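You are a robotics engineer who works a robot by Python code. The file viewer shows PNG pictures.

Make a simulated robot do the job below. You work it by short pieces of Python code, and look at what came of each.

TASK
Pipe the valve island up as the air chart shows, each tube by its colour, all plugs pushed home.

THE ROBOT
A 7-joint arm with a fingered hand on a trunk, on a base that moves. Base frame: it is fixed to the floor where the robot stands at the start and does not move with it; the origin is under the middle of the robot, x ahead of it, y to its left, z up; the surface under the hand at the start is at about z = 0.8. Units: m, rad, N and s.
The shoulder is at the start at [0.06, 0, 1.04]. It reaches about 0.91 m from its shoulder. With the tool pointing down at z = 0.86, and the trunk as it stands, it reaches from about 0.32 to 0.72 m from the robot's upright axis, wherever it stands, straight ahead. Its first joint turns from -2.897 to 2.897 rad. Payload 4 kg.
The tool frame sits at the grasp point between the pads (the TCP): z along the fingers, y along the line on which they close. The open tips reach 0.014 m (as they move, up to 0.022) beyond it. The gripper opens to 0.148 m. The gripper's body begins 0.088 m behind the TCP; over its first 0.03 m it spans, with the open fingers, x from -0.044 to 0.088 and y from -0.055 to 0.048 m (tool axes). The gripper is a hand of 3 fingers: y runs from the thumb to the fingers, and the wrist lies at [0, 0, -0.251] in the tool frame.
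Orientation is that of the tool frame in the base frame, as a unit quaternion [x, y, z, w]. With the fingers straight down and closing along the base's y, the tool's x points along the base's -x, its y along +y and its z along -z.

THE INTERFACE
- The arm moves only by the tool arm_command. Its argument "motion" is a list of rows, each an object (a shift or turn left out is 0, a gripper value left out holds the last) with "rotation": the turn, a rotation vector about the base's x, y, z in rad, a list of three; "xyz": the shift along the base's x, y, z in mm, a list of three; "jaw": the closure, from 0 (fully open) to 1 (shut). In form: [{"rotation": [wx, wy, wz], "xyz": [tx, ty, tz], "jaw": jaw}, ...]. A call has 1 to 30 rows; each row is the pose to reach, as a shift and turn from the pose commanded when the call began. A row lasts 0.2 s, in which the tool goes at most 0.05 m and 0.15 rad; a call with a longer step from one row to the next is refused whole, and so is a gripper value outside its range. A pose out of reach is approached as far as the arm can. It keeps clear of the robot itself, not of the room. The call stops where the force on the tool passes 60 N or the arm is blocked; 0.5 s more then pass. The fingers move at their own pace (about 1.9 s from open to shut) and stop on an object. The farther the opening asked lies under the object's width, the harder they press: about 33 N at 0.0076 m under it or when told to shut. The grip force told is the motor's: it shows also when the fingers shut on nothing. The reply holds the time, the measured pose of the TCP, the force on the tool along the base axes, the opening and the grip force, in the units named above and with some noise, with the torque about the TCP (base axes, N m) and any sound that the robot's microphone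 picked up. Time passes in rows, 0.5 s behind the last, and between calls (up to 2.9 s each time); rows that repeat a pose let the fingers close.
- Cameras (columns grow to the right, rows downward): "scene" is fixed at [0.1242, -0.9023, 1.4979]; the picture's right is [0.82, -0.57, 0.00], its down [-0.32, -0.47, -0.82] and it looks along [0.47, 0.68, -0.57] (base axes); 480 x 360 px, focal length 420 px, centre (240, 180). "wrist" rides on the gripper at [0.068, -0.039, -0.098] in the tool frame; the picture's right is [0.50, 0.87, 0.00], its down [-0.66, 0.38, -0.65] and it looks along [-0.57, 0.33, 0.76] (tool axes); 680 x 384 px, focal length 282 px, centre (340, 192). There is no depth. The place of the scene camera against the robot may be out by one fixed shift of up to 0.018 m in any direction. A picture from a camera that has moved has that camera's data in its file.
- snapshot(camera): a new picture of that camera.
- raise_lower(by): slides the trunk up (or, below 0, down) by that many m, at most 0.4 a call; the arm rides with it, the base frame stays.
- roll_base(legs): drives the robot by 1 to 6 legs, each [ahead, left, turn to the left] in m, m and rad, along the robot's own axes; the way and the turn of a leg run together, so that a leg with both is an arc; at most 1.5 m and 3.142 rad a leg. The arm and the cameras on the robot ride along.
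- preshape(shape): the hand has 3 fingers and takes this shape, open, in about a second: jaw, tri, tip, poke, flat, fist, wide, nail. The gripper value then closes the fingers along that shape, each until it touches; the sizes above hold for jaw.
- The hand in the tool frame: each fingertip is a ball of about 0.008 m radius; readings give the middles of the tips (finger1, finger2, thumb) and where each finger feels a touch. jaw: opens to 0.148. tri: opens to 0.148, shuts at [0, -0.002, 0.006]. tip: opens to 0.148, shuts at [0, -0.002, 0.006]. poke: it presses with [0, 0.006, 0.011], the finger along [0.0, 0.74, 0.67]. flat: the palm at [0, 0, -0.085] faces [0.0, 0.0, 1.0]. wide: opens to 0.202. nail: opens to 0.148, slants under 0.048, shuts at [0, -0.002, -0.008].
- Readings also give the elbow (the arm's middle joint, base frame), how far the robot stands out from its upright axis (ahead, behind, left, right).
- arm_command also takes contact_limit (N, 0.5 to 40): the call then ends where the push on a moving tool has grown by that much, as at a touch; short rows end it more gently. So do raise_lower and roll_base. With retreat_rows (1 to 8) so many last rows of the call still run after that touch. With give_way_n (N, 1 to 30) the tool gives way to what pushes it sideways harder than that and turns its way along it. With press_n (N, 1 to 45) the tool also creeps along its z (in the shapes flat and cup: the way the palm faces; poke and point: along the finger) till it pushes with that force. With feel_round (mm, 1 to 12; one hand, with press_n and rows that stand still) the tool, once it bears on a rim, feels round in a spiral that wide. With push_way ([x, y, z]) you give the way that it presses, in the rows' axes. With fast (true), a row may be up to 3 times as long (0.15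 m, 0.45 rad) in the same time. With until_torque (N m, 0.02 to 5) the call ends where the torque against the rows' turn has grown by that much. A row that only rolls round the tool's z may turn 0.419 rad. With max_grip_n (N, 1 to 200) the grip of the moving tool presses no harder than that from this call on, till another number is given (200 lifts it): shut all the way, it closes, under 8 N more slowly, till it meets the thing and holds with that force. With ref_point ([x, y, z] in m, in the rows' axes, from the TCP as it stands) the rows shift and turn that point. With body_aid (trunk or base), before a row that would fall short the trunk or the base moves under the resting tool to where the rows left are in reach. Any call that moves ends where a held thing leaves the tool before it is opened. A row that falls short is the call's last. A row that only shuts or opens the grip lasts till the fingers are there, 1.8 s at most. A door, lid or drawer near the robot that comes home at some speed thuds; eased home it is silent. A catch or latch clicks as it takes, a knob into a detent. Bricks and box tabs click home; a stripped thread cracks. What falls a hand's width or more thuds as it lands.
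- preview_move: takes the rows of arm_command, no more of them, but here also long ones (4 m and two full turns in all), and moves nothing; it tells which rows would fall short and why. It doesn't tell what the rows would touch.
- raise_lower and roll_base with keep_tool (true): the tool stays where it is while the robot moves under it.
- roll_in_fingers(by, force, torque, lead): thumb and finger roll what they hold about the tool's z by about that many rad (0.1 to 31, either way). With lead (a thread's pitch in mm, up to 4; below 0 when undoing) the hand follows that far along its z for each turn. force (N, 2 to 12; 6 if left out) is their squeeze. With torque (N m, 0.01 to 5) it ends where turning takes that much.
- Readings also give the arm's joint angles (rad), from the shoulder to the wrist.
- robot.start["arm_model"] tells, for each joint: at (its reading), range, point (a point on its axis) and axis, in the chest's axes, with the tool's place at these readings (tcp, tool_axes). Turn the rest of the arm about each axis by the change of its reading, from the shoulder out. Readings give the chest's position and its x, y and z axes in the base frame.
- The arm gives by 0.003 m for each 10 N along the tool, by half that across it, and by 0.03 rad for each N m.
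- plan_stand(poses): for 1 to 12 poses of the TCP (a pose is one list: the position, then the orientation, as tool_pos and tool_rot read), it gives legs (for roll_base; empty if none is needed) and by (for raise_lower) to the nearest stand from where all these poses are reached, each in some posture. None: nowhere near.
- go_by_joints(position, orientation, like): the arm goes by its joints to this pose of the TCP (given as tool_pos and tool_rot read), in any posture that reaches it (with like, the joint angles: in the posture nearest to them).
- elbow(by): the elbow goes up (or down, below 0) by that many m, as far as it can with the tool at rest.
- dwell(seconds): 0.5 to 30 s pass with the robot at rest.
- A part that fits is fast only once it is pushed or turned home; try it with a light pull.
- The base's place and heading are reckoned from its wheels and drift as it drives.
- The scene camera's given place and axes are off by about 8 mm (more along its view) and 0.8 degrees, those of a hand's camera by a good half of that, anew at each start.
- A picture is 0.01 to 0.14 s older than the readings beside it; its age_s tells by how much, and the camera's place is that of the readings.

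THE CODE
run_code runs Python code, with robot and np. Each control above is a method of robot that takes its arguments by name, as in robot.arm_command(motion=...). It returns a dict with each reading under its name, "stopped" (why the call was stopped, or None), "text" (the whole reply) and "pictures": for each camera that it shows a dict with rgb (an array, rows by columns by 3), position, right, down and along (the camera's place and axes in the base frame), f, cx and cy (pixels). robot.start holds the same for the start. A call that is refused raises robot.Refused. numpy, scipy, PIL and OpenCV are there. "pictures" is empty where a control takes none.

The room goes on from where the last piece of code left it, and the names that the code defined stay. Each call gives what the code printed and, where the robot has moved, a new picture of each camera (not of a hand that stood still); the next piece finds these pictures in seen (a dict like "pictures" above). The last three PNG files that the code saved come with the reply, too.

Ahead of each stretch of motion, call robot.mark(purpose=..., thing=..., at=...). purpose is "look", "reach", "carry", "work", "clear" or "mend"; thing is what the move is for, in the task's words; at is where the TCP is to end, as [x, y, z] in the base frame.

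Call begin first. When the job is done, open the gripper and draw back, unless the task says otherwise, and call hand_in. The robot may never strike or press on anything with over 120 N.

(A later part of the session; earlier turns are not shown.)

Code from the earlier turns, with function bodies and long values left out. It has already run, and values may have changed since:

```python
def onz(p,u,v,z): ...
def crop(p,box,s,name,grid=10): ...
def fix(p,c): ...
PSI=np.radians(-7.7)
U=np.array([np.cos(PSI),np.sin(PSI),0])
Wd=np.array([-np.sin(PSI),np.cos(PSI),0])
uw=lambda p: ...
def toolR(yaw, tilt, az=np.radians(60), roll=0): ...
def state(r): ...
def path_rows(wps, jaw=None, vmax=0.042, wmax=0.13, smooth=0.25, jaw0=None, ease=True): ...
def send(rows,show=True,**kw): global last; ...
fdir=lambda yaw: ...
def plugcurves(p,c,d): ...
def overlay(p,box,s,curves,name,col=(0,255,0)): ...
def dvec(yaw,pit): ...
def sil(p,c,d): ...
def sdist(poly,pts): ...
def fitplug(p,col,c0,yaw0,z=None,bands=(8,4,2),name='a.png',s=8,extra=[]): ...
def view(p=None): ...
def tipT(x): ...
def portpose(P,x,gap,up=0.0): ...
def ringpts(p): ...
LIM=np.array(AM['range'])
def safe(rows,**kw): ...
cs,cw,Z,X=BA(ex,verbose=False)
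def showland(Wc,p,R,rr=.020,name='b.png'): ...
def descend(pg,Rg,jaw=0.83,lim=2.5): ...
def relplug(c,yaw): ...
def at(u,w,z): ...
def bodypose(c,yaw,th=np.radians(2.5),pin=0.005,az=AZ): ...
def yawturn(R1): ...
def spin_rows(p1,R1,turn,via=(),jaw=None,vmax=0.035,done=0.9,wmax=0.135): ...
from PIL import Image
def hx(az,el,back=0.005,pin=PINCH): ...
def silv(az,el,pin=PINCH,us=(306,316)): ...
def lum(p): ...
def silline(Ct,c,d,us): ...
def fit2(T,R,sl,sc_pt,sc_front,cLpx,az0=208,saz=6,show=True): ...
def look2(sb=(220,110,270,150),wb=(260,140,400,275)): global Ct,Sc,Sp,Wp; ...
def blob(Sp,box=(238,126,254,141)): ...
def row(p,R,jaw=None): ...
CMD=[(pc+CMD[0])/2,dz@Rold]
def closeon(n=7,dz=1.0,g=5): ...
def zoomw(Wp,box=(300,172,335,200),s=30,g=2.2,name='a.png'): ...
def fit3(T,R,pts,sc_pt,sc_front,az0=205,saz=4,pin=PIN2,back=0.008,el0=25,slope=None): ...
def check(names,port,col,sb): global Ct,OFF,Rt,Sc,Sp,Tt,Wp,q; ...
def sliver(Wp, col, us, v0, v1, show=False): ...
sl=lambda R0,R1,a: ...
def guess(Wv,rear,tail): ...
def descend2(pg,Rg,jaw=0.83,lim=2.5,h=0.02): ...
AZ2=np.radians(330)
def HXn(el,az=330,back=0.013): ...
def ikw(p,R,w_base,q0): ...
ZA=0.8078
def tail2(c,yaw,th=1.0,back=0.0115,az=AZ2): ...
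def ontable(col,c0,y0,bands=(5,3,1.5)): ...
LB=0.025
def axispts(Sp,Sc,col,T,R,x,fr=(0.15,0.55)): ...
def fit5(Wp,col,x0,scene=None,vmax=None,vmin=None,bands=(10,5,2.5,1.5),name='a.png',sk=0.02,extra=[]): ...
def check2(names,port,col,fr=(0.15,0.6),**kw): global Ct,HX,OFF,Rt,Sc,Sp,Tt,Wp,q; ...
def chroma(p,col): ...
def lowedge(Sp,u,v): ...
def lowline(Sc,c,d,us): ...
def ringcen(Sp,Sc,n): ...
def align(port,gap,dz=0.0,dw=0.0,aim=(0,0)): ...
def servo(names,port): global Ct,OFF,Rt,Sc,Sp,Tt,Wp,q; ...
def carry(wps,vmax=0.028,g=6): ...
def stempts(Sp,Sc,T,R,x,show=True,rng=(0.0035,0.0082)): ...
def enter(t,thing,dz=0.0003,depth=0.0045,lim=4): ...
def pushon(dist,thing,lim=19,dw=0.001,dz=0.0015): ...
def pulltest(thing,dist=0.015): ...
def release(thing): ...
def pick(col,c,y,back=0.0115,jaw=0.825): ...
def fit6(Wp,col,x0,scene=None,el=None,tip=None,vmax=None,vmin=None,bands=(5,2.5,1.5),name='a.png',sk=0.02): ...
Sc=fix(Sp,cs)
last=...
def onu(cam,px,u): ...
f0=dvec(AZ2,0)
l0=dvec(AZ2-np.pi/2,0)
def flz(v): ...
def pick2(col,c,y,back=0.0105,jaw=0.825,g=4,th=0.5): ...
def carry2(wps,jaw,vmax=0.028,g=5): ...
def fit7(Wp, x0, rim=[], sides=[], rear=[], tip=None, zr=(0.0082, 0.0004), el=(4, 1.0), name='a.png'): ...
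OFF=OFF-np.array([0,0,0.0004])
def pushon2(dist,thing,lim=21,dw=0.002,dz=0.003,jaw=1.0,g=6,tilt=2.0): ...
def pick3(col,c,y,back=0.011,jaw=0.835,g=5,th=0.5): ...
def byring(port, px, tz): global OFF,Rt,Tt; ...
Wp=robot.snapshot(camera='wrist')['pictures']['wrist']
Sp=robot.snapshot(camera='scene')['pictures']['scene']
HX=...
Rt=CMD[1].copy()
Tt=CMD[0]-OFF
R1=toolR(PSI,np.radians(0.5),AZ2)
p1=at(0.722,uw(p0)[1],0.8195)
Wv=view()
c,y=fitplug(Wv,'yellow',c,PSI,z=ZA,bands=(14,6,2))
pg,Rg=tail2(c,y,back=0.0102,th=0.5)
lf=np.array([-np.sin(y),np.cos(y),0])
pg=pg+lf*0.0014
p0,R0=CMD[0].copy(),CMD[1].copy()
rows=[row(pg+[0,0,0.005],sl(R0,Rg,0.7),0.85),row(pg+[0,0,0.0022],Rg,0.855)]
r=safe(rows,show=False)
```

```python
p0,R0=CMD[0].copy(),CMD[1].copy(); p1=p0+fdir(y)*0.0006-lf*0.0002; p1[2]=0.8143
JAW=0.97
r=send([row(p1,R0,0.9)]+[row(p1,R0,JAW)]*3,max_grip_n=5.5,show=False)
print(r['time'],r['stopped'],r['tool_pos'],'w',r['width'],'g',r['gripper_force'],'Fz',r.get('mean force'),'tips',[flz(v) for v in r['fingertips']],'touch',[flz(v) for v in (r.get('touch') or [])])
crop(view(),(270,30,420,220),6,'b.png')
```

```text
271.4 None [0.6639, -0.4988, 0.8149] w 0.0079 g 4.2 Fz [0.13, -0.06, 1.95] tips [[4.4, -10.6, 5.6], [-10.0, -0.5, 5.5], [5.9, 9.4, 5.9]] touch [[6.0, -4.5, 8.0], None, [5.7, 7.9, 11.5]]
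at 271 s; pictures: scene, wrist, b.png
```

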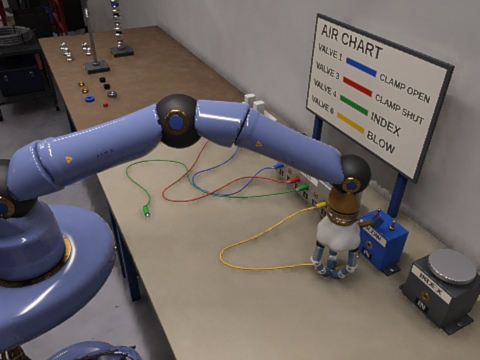

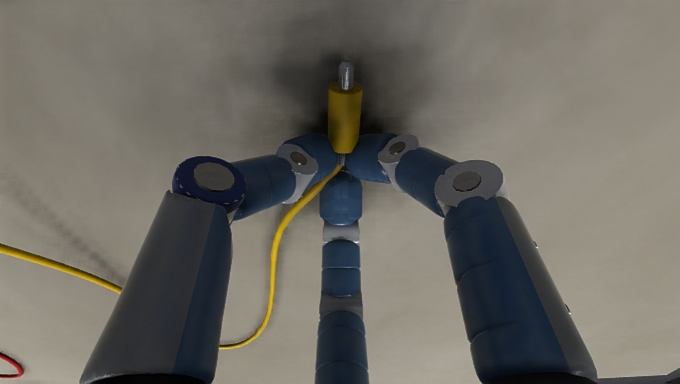

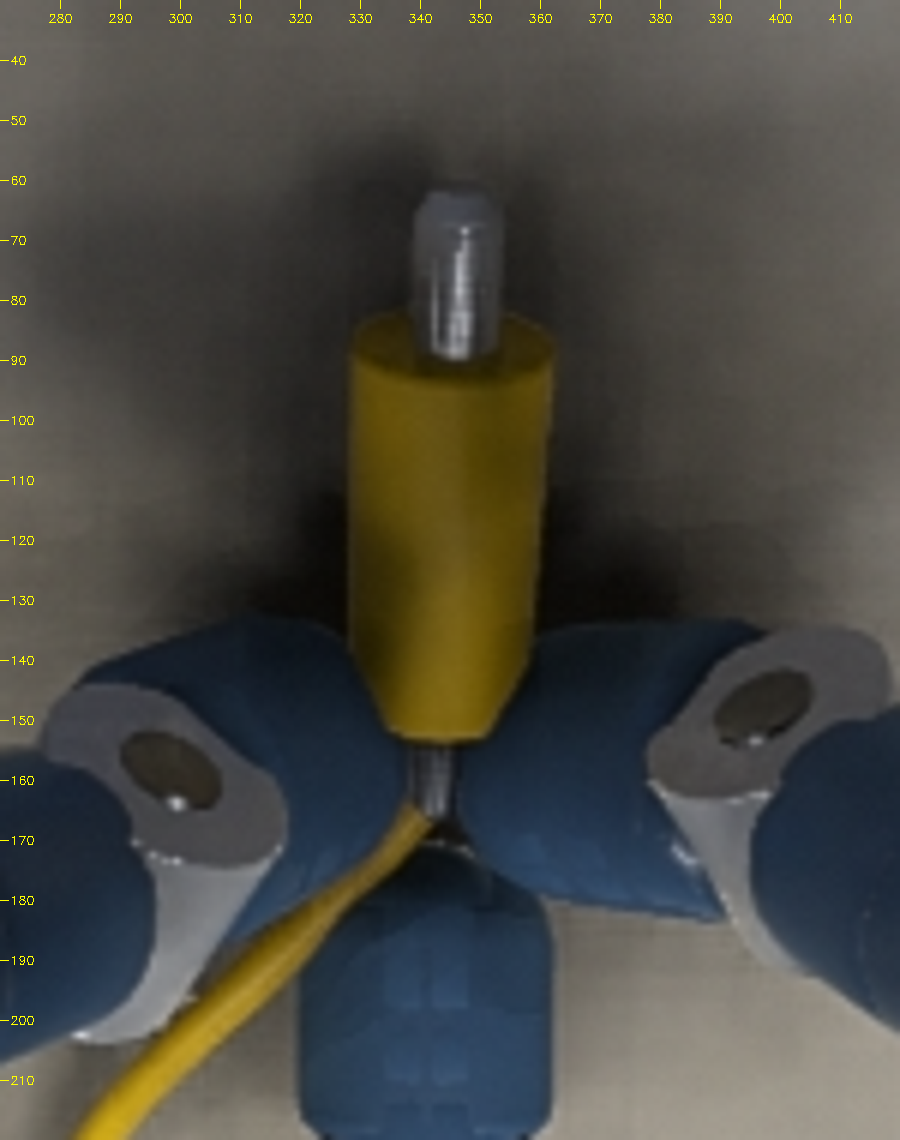

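```python
p0,R0=CMD[0].copy(),CMD[1].copy()
HX=np.r_[f0*0.0102-l0*0.0008+[0,0,0.0082]+dvec(np.radians(331.5),np.radians(5))*LB/2,np.radians(331.5),np.radians(5)]
pv,Rv=portpose(X['blow'],HX,0.012,up=np.radians(9)); pv=pv+OFF
robot.mark(purpose='carry',thing='yellow plug to the blow port',at=[float(v) for v in pv])
r=send([row(p0,R0,JAW),row(p0+[0,0,0.0005],R0,JAW),row(p0+[0,0,0.002],R0,JAW),row(p0+[0,0,0.005],R0,JAW),row(p0+[0,0,0.01]+U*0.001,sl(R0,Rv,0.1),JAW),row(p0+[0,0,0.015]+U*0.004,sl(R0,Rv,0.25),JAW)],max_grip_n=5.5,show=False)
print(r['time'],r['stopped'],r['tool_pos'],'w',r['width'],'g',r['gripper_force'],'tips',[flz(v) for v in r['fingertips']],'touch',[flz(v) for v in (r.get('touch') or [])])
crop(view(),(270,30,420,220),6,'b.png')
```

```text
273.0 None [0.6661, -0.4984, 0.8268] w 0.0076 g 5.8 tips [[3.7, -10.7, 4.8], [-9.9, -1.0, 4.0], [5.2, 8.6, 5.7]] touch [[4.3, -4.1, 7.6], None, [5.6, 2.9, 6.8]]
at 273 s; pictures: scene, wrist, b.png
```

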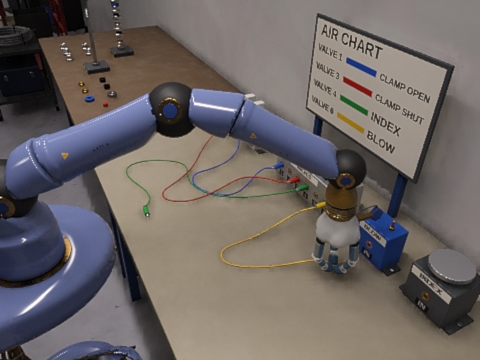

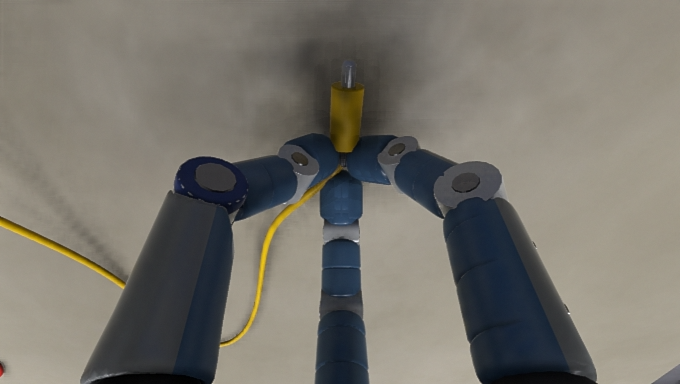

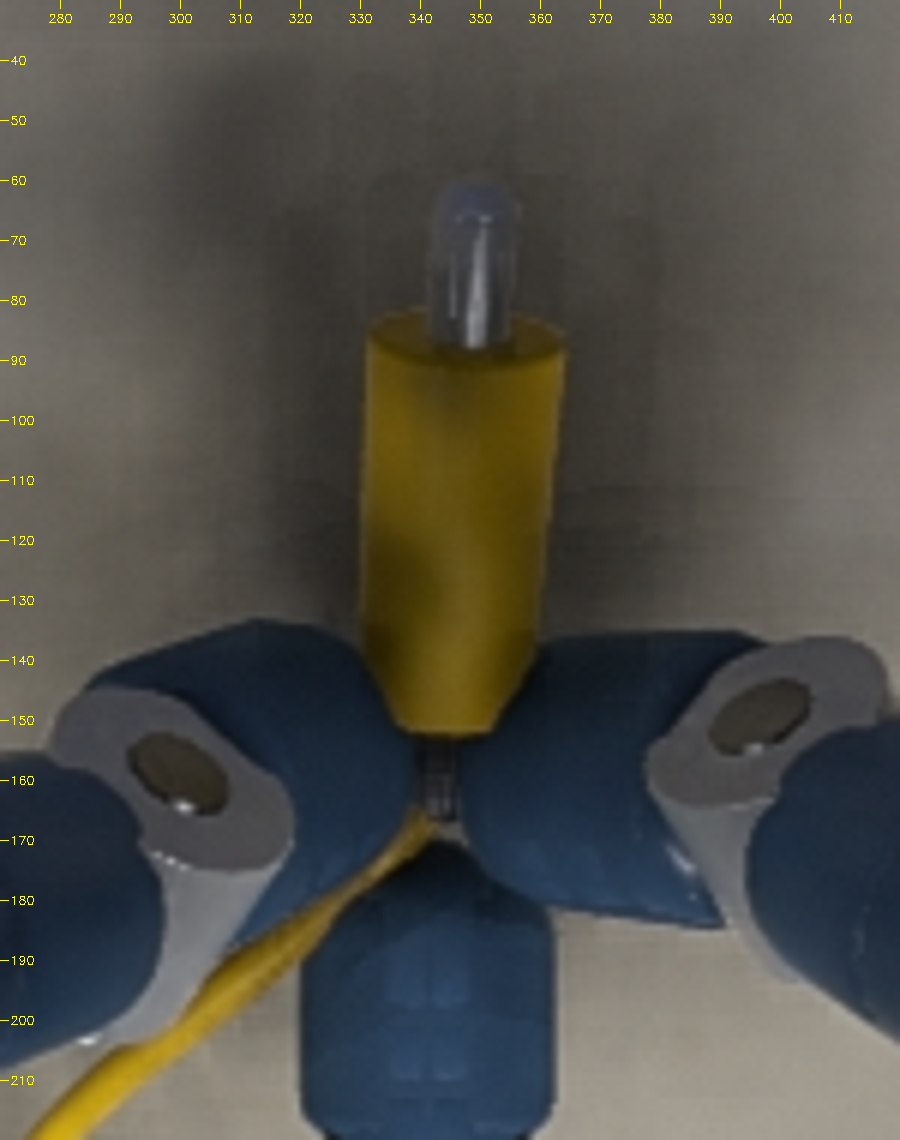

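```python
HX=np.r_[f0*0.0103-l0*0.0014+[0,0,0.0082]+dvec(np.radians(332),np.radians(5.5))*LB/2,np.radians(332),np.radians(5.5)]
pv,Rv=portpose(X['blow'],HX,0.012,up=np.radians(10)); pv=pv+OFF+[0,0,0.0018]
p0,R0=CMD[0].copy(),CMD[1].copy()
r=safe(path_rows([(pv-U*0.013-[0,0,0.003],sl(R0,Rv,0.85)),(pv,Rv)],jaw=JAW,vmax=0.014),show=False)
print(r['time'],r['stopped'],r['tool_pos'],CMD[0],'w',r['width'],'g',r['gripper_force'],'tips',[flz(v) for v in r['fingertips']],'touch',[flz(v) for v in (r.get('touch') or [])])
look2((340,228,380,262),(300,0,390,170))
crop(Wp,(315,5,385,100),13,'c.png')
```

```text
274.5 None [0.7013, -0.504, 0.8526] [ 0.7012 -0.5046  0.8519] w 0.0076 g 5.3 tips [[3.7, -10.7, 4.8], [-9.9, -1.0, 4.0], [5.2, 8.6, 5.7]] touch [[3.9, -4.8, 8.4], None, [6.0, 2.2, 6.0]]
at 274 s; pictures: scene, wrist, a.png, b.png, c.png
```

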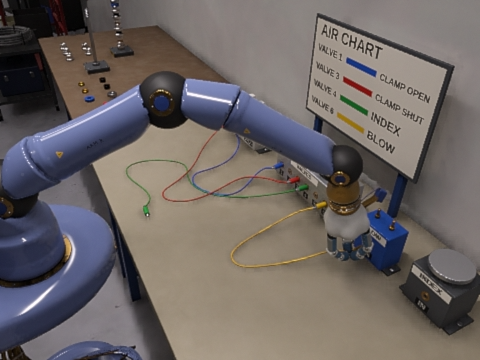

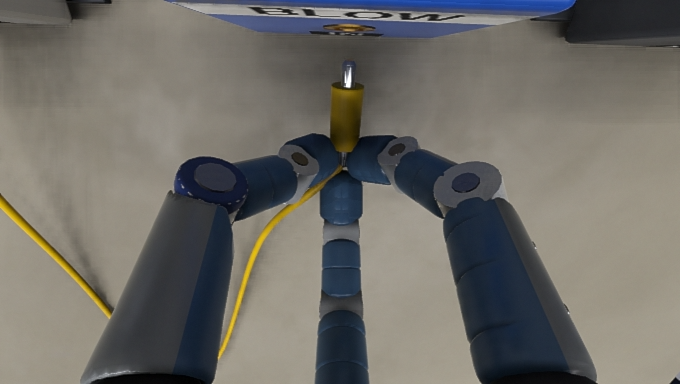

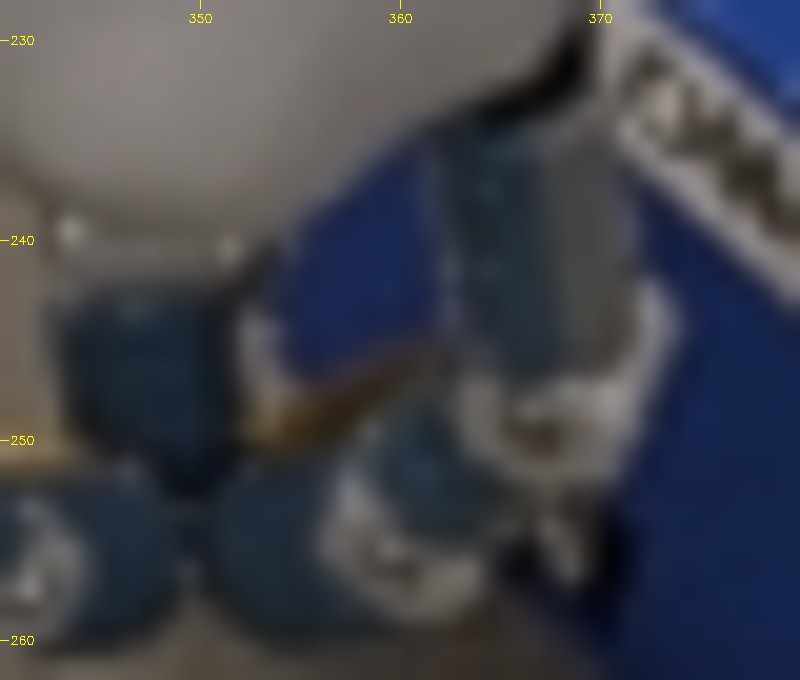

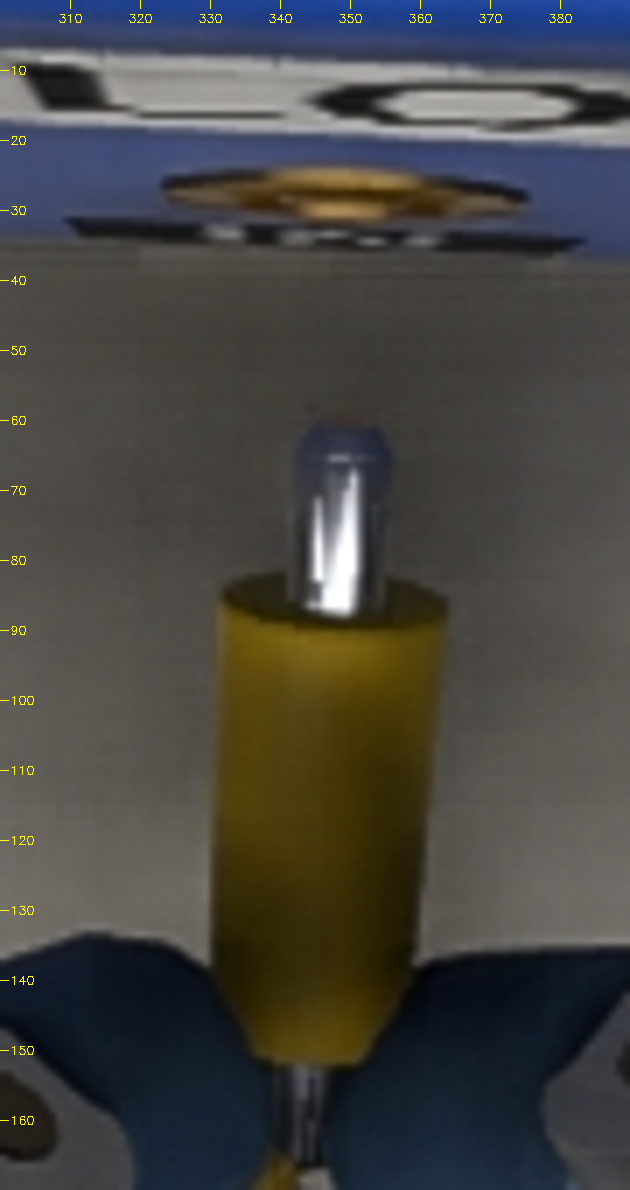

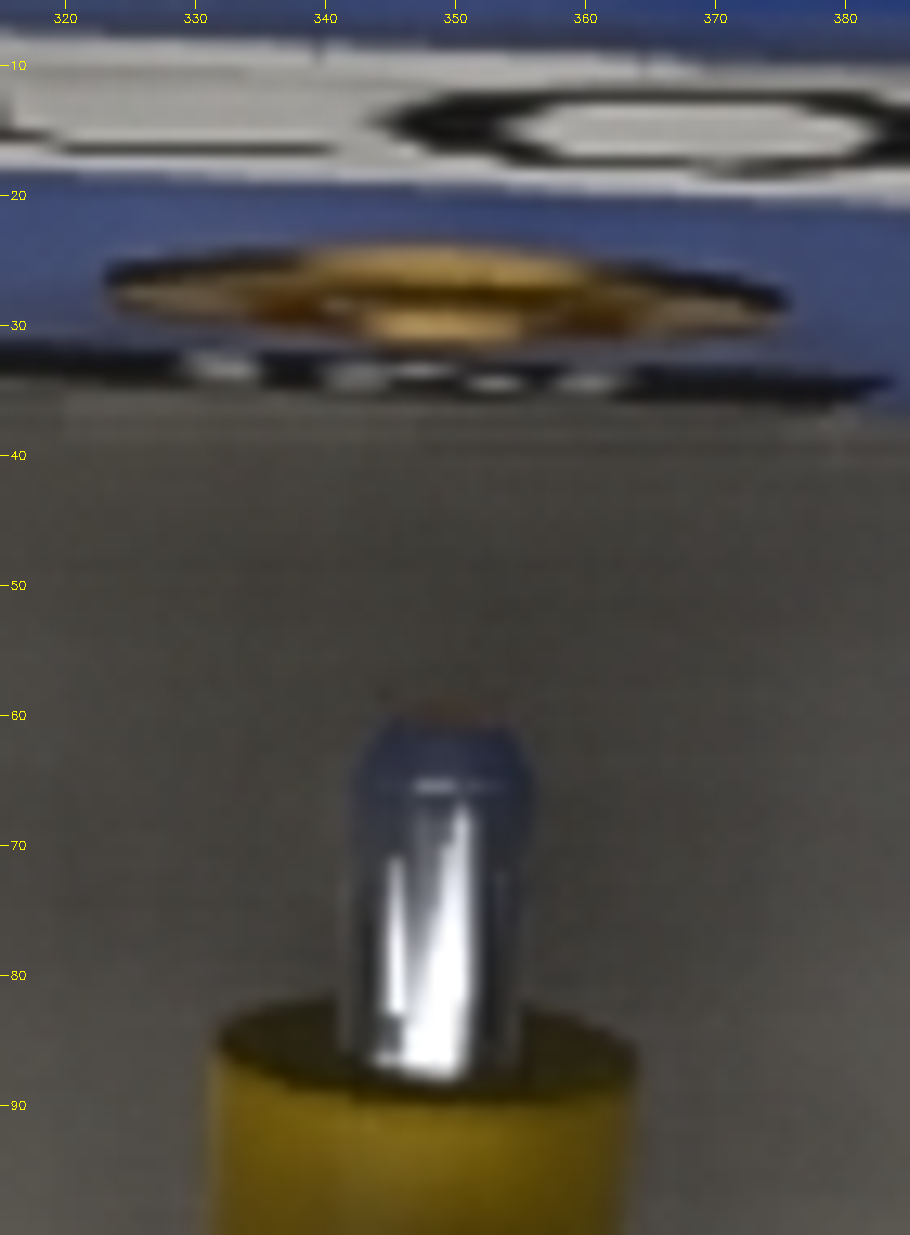

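```python
HX=fit7(Wp,HX,rim=[(331.3,85.3),(364.1,87.0),(338,88.8),(348,90.1),(357,89.8),(339,82),(357,83.2)],sides=[(331.0,100),(330.3,120),(330,135),(363,100),(360.9,120),(359.6,135)],rear=[(344,152.3),(337,151.4),(351,151.8)],tip=np.array([349.3,59]),zr=(0.009,0.0004),el=(6.3,1),name='c.png')
print('by the joints: tip z',(CMD[0]+CMD[1]@tipT(HX))[2])
byring('blow',(349.35,27.7),0.0)
def avgscene(n=8):
    ps=[robot.snapshot(camera='scene')['pictures']['scene'] for i in range(n)]
    o=dict(ps[-1]); o['rgb']=np.mean([p_['rgb'].astype(float) for p_ in ps],0).round().astype(np.uint8); o['f32']=np.mean([p_['rgb'].astype(float) for p_ in ps],0); return o
Sa=avgscene(); d=Rt@dvec(HX[3],HX[4]); cw=Tt+Rt@HX[:3]
Sb=dict(Sa); Sb['rgb']=np.clip((Sa['f32']/255)**0.7*330,0,255).astype(np.uint8)
overlay(fix(Sb,cs),(346,236,372,256),40,plugcurves(Sc,cw,d)[:2]+[sil3 for sil3 in []],'b.png')
S=sil(Sc,cw,d); 
for x_ in range(353,363):
    col=Sa['f32'][240:253,x_]; b=col[:,2]-(col[:,0]+col[:,1])/2
    ys=np.linspace(238,256,1801); ins=sdist(S,np.c_[np.full_like(ys,x_+0.5),ys])<0
    print(x_+0.5,'model top',round(ys[ins][0],2) if ins.any() else None,'b',np.round(b).astype(int).tolist(),'L',np.round(col.mean(1)).astype(int).tolist())
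```

```text
rear [9.5, -1.1, 8.8] tip [43.2, -2.6, 13.0] az,el [332.5   7. ] k 1.034 cost 3.0
by the joints: tip z 0.8509888087765263
tip-port [-11.6  -0.5  -0. ] dir [ 0.989 -0.009  0.147] OFF [0.7 4.7 0.2] ring ends [323.3  26.5] [375.4  28.5] width 52.1
353.5 model top 248.57 b [5, 12, 15, 15, 13, 9, 1, -11, -24, -27, -15, 4, 17] L [55, 43, 49, 53, 87, 82, 94, 103, 93, 73, 46, 41, 42]
354.5 model top 248.06 b [20, 28, 32, 33, 31, 26, 13, -7, -25, -28, -14, 6, 17] L [69, 51, 49, 45, 54, 49, 61, 85, 68, 49, 43, 41, 44]
355.5 model top 247.55 b [35, 41, 44, 44, 44, 38, 22, -2, -21, -23, -8, 9, 16] L [50, 48, 48, 48, 46, 44, 45, 57, 51, 39, 42, 44, 46]
356.5 model top 247.03 b [45, 48, 48, 49, 47, 39, 21, -3, -18, -15, -1, 9, 11] L [48, 50, 50, 50, 48, 47, 48, 49, 36, 33, 45, 57, 71]
357.5 model top 246.52 b [48, 49, 49, 48, 45, 33, 11, -9, -16, -8, 4, 8, 6] L [49, 49, 49, 48, 47, 48, 53, 44, 35, 46, 62, 88, 114]
358.5 model top 246.01 b [49, 49, 48, 47, 40, 23, 1, -12, -10, 0, 9, 10, 6] L [49, 49, 48, 46, 45, 48, 50, 38, 47, 78, 71, 71, 88]
359.5 model top 245.49 b [49, 49, 48, 44, 33, 13, -5, -10, -2, 9, 15, 16, 11] L [50, 49, 49, 46, 46, 51, 44, 42, 56, 62, 56, 50, 54]
360.5 model top 245.22 b [44, 44, 44, 39, 26, 7, -6, -4, 6, 14, 19, 19, 16] L [48, 47, 46, 43, 46, 51, 46, 54, 54, 52, 53, 52, 50]
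361.5 model top 245.72 b [32, 33, 34, 31, 20, 6, -2, 1, 7, 13, 17, 18, 18] L [50, 53, 49, 50, 49, 53, 54, 56, 49, 42, 44, 53, 52]
362.5 model top 246.82 b [18, 20, 21, 20, 15, 7, 1, 1, 3, 6, 10, 15, 16] L [60, 71, 64, 70, 63, 52, 50, 62, 66, 52, 44, 45, 43]
at 274 s; pictures: c.png, a.png, b.png
```

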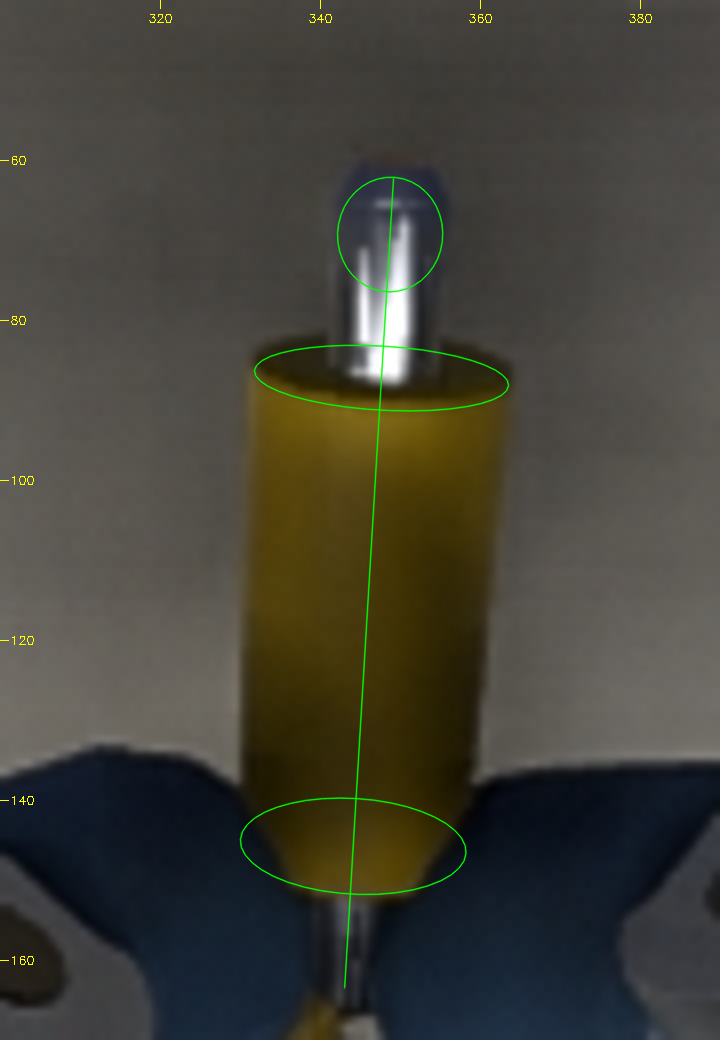

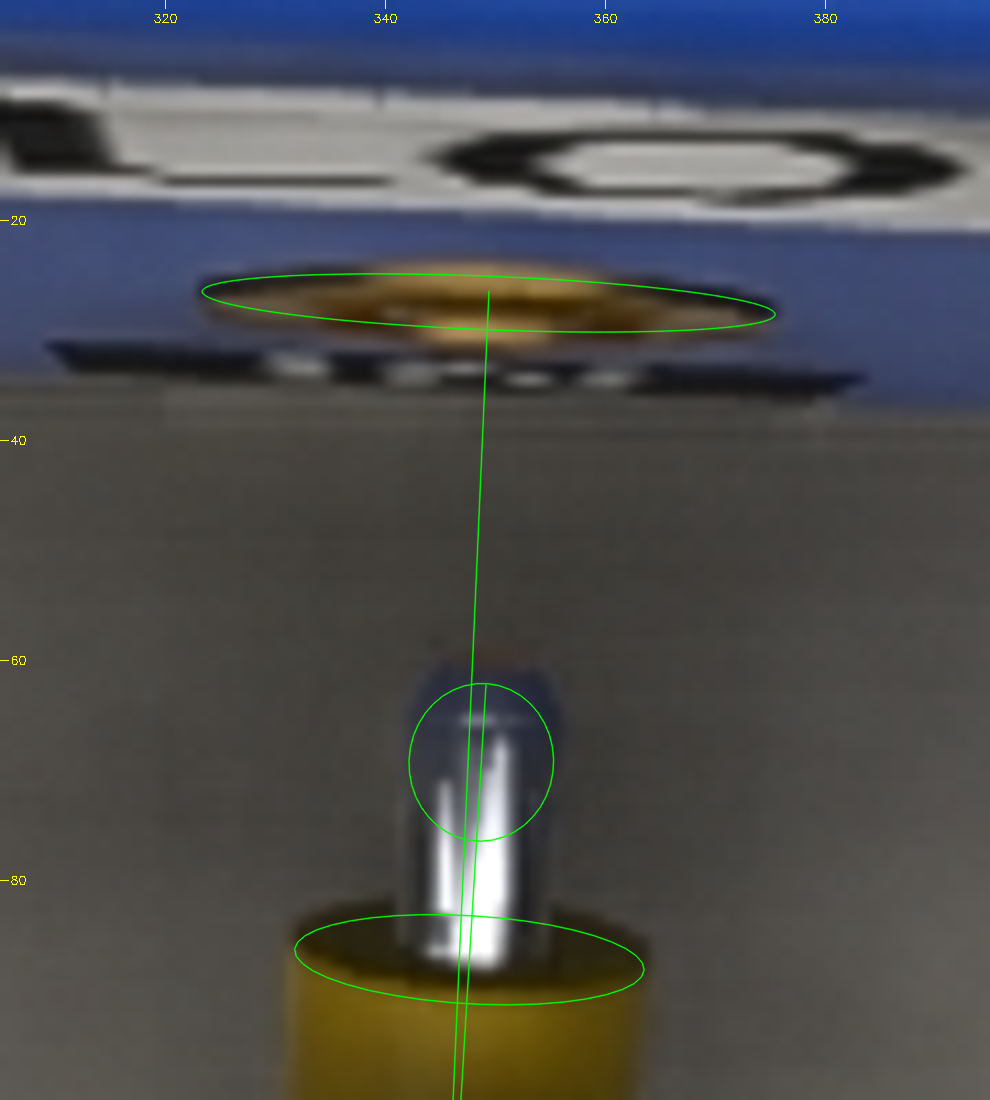

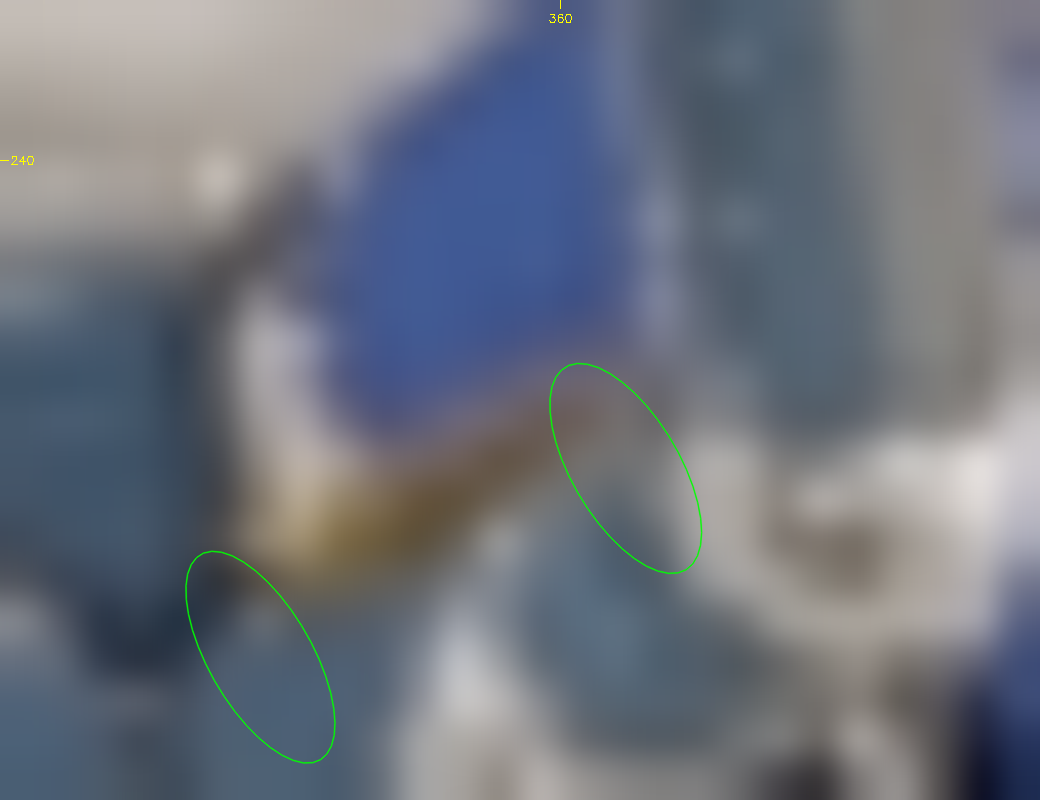

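```python
pa,R1=align('blow',0.0035,dz=0.0007,aim=(0,5))
p1=pa+U*0.0065
robot.mark(purpose='work',thing='push yellow plug into the blow port',at=[float(v) for v in p1])
rows=path_rows([(pa,R1)],vmax=0.004,ease=False)
rows+=[row(pa+U*s,R1) for s in (0.0013,0.0026,0.0039,0.0052,0.0065)]
r=safe(rows,contact_limit=3,show=False); print(r['time'],r['stopped'],r['gripper_force'],np.round(uw(np.array(r['ft_force'])),1),'got',np.round(uw(np.array(r['tool_pos'])-pa)*1000,1),[flz(v) for v in (r.get('touch') or [])])
Wp=robot.snapshot(camera='wrist')['pictures']['wrist']; Sp=robot.snapshot(camera='scene')['pictures']['scene']
crop(Wp,(285,25,395,205),6,'b.png'); crop(Sp,(345,230,385,262),25,'c.png')
```

```text
276.7 stopped in row 8: the force on the tool changed by as much as was asked; the commanded pose now lies on the row's line, as far along as the tool got 5.5 [-2.1  0.7 -0.4] got [ 5.4  0.1 -1.2] [[3.3, -4.8, 8.1], None, [6.4, 2.7, 8.7]]
at 277 s; pictures: scene, wrist, b.png, c.png
```

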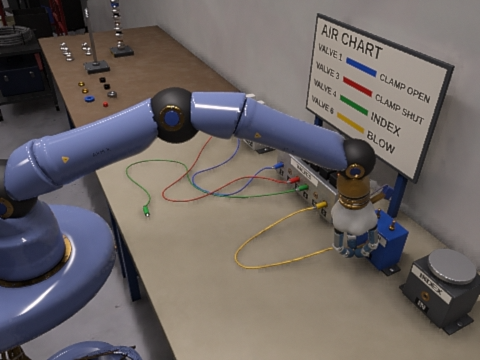

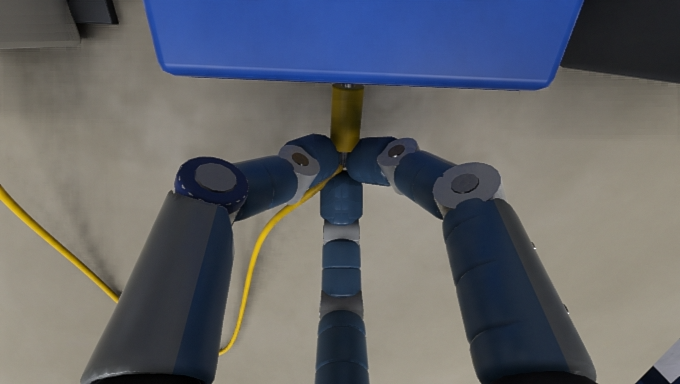

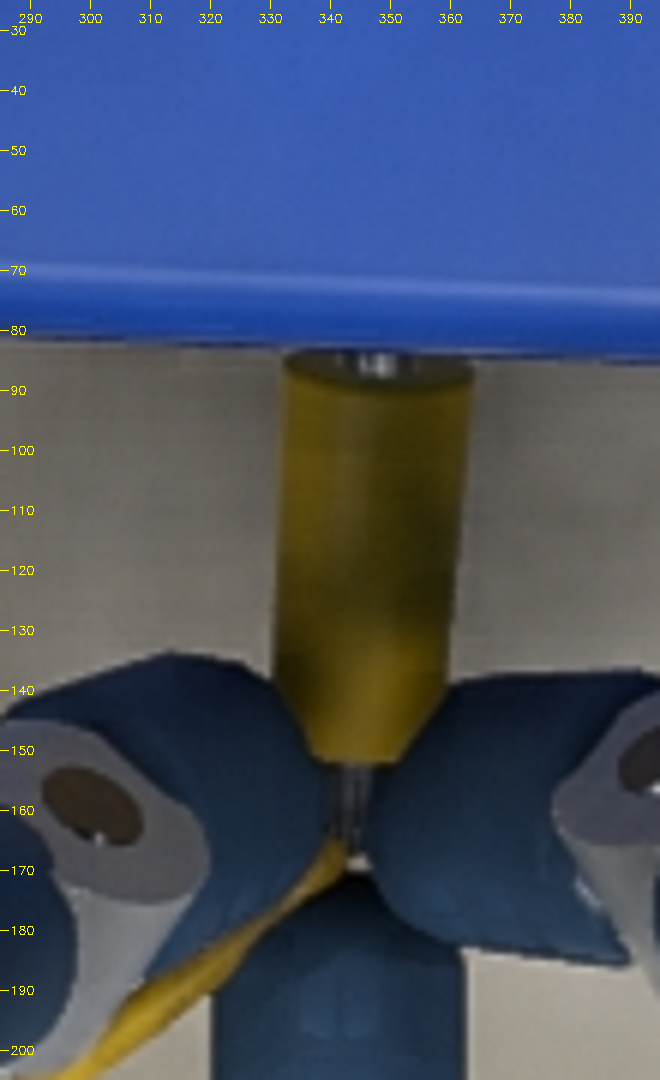

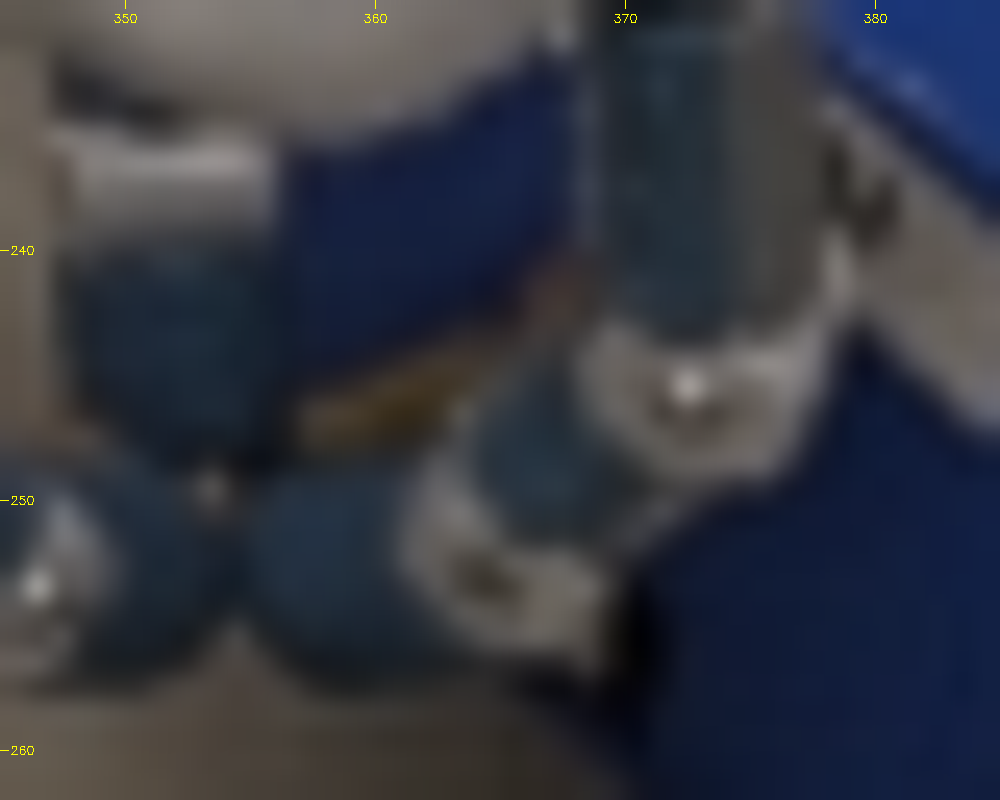

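```python
r=pushon2(0.0165,'push yellow plug home in the blow port',lim=19,dw=0.0016,dz=0.0018)
```

```text
278.3 None | heard snap | F uwz [-15.5   2.1   0.9] grip 5.8 [[1.7, -5.3, 6.8], [-2.6, -0.7, 5.3], [6.5, 4.7, 6.1]]
at 278 s; pictures: scene, wrist, b.png
```

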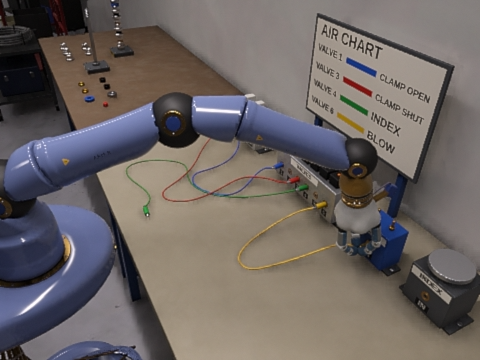

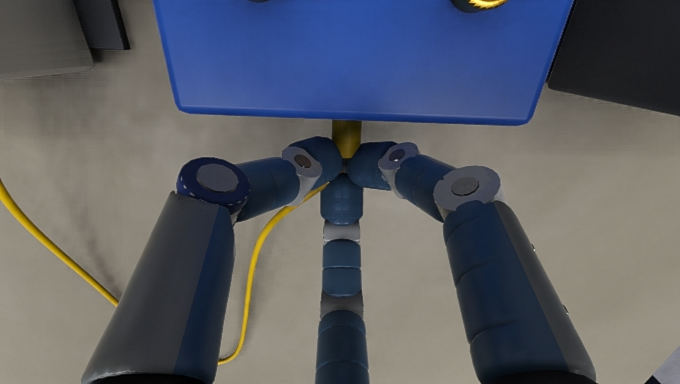

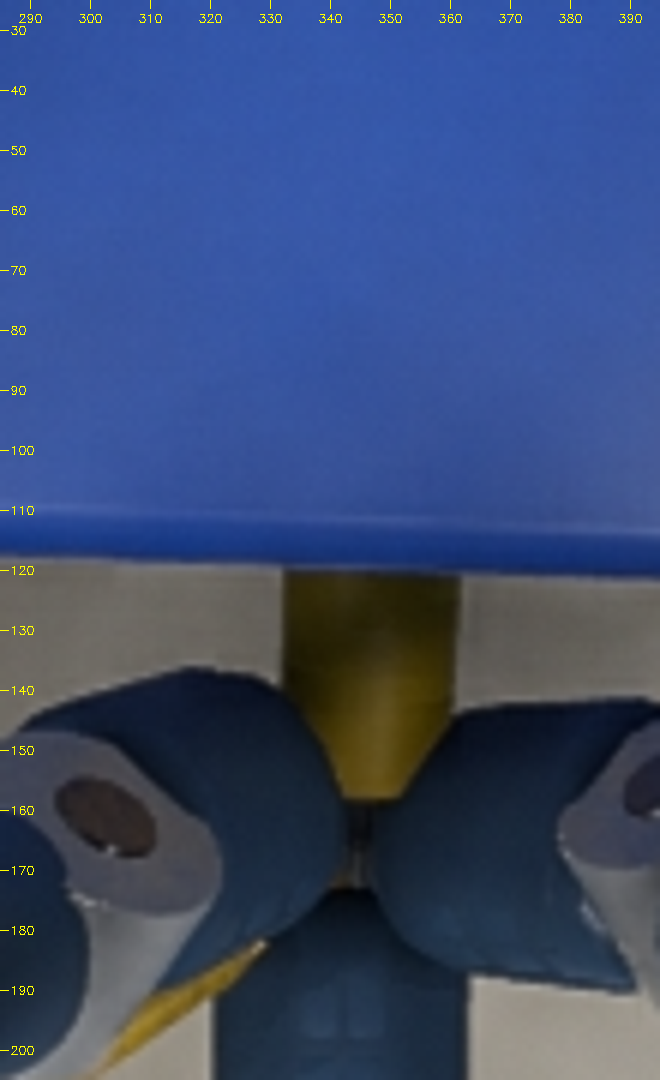

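```python
r=pulltest('yellow plug in the blow port',dist=0.013)
gA=np.array([0.4163,-0.086,ZA]); gy=np.radians(-102)
print(np.round(uw(onz(Sc,146,211,ZA)),4),np.round(uw(gA),4))
q0=np.array(r['joint angles']); print(q0,LIM.T)
for wb in (-0.145,-0.08,-0.02,0.04):
    p,R=tail2(gA,gy)
    print(wb,ikw(p,R,wb,np.array([-0.6,0.7,-0.87,2.0,0.7,0.9,2.6])))
```

```text
279.3 None | heard None | F uwz [ 5.5 -1.1  1.8] grip 4.9
[ 0.424  -0.0299  0.8078] [ 0.4241 -0.0294  0.8078]
[ 0.278  1.065 -0.396  0.901  0.525  1.03   1.391] [[-2.8623 -1.4661 -2.5656  0.0349 -2.8623 -2.0071 -3.002 ]
 [ 2.8623  2.0595  2.5656  2.5656  2.8623  2.0071  3.002 ]]
-0.145 (array([-1.6384,  1.4217, -1.5957,  2.3941,  1.4374,  1.4673,  3.002 ]), np.float64(1.0764223460512447e-05))
-0.08 (array([-1.3579,  0.7046, -1.2485,  2.4763,  1.0854,  0.7469,  3.002 ]), np.float64(1.5795592694569809e-06))
-0.02 (array([-1.0213,  0.4989, -1.0637,  2.5113,  0.8786,  0.55  ,  2.9674]), np.float64(9.540968006413407e-07))
0.04 (array([-0.7867,  0.4944, -1.0468,  2.5034,  0.8689,  0.5436,  2.7592]), np.float64(7.167442579014349e-07))
at 279 s; pictures: scene, wrist, b.png
```

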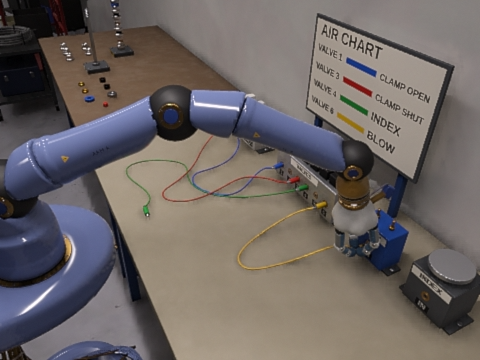

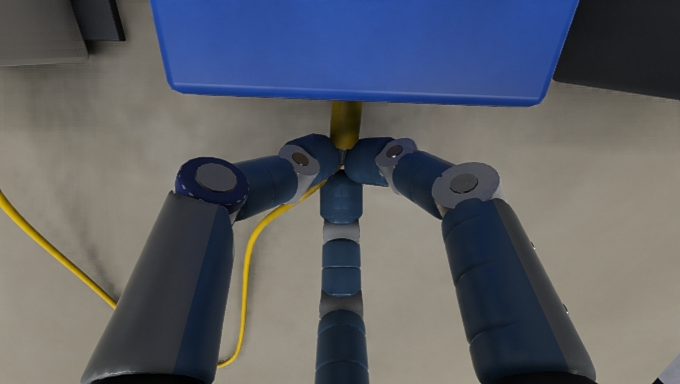

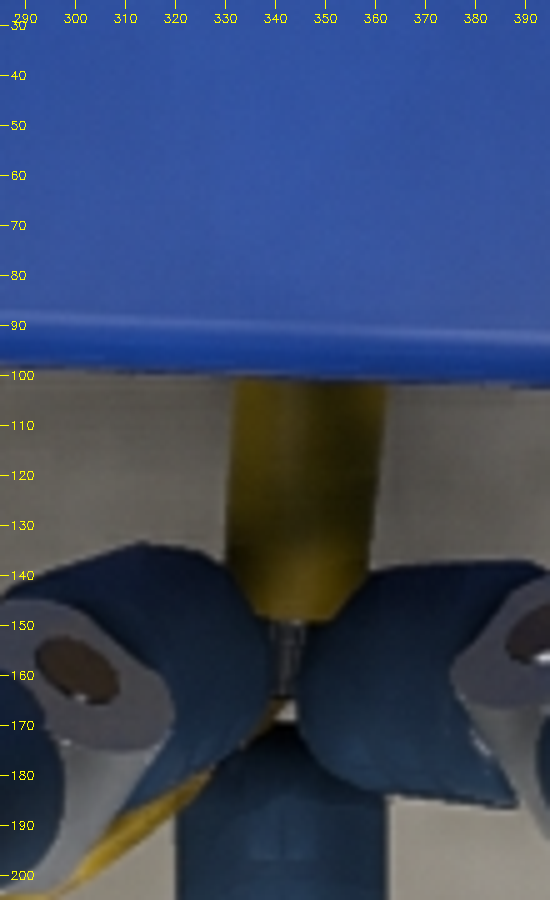

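```python
r=release('yellow plug in the blow port'); print(r['stopped'],r['ft_force'])
Wq=view()
D=0.25
pg,Rg=tail2(gA,gy,back=0.0105,th=0.5); ph=pg+[0,0,0.032]
hd=last['robot x, y, heading'][2]; sh=-D*np.array([-np.sin(hd),np.cos(hd),0])+0.01*np.array([np.cos(hd),np.sin(hd),0])
p0,R0=CMD[0].copy(),CMD[1].copy()
rows=path_rows([(p0-U*0.045+[0,0,0.003]+Wd*0.005,sl(R0,Rg,0.12)),(ph+sh,Rg)],jaw=0.84,vmax=0.036)
print(len(rows),robot.preview_move(motion=rows)['text'])
Image.fromarray(Wq['rgb']).save('c.png')
```

```text
None [0.1, 0.7, -0.4]
15 every row is in reach
fingertips at the last pose, as now bent (base frame): [[0.38, -0.32, 0.842], [0.404, -0.294, 0.842], [0.416, -0.328, 0.842]]
at 280 s; pictures: scene, wrist, c.png
```

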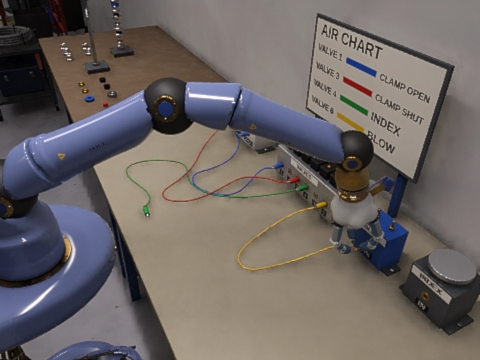

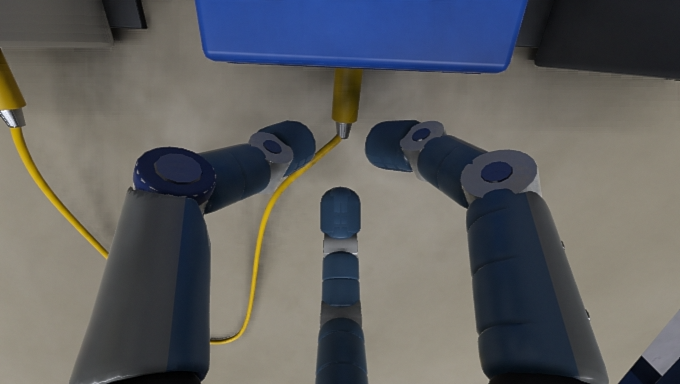

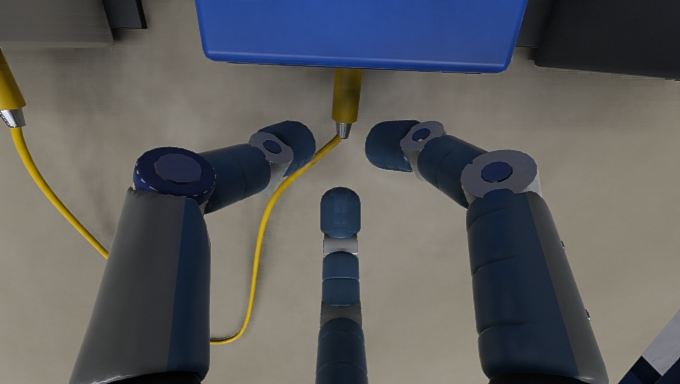

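```python
robot.mark(purpose='reach',thing='second green plug (for index)',at=[float(v) for v in ph])
r=safe(rows,show=False); print(r['time'],r['stopped'],r['joint angles'],r['tool_pos'])
if not r['stopped']:
    r=robot.roll_base(legs=[[-0.01,D,0]]); last=r
    print(r['time'],r['stopped'],r['tool_pos'],r['robot x, y, heading'],ph)
    CMD[0],CMD[1]=state(r)
    Wv=view(); c,y=fitplug(Wv,'green',gA,gy,z=ZA,bands=(20,10,4,2)); showland(Wv,*tail2(c,y,back=0.0105))
```

```text
283.9 None [-0.56, 0.408, -1.047, 2.389, 0.613, 0.628, 2.791] [0.3989, -0.3126, 0.8483]
286.4 None [0.4229, -0.0605, 0.8484] [0.0915, 0.0934, -0.118] [ 0.4211 -0.0635  0.8473]
plug [ 0.4178 -0.0827  0.8078] yaw -102.6 n 251 rms 0.36
at 286 s; pictures: scene, wrist, a.png, b.png
```

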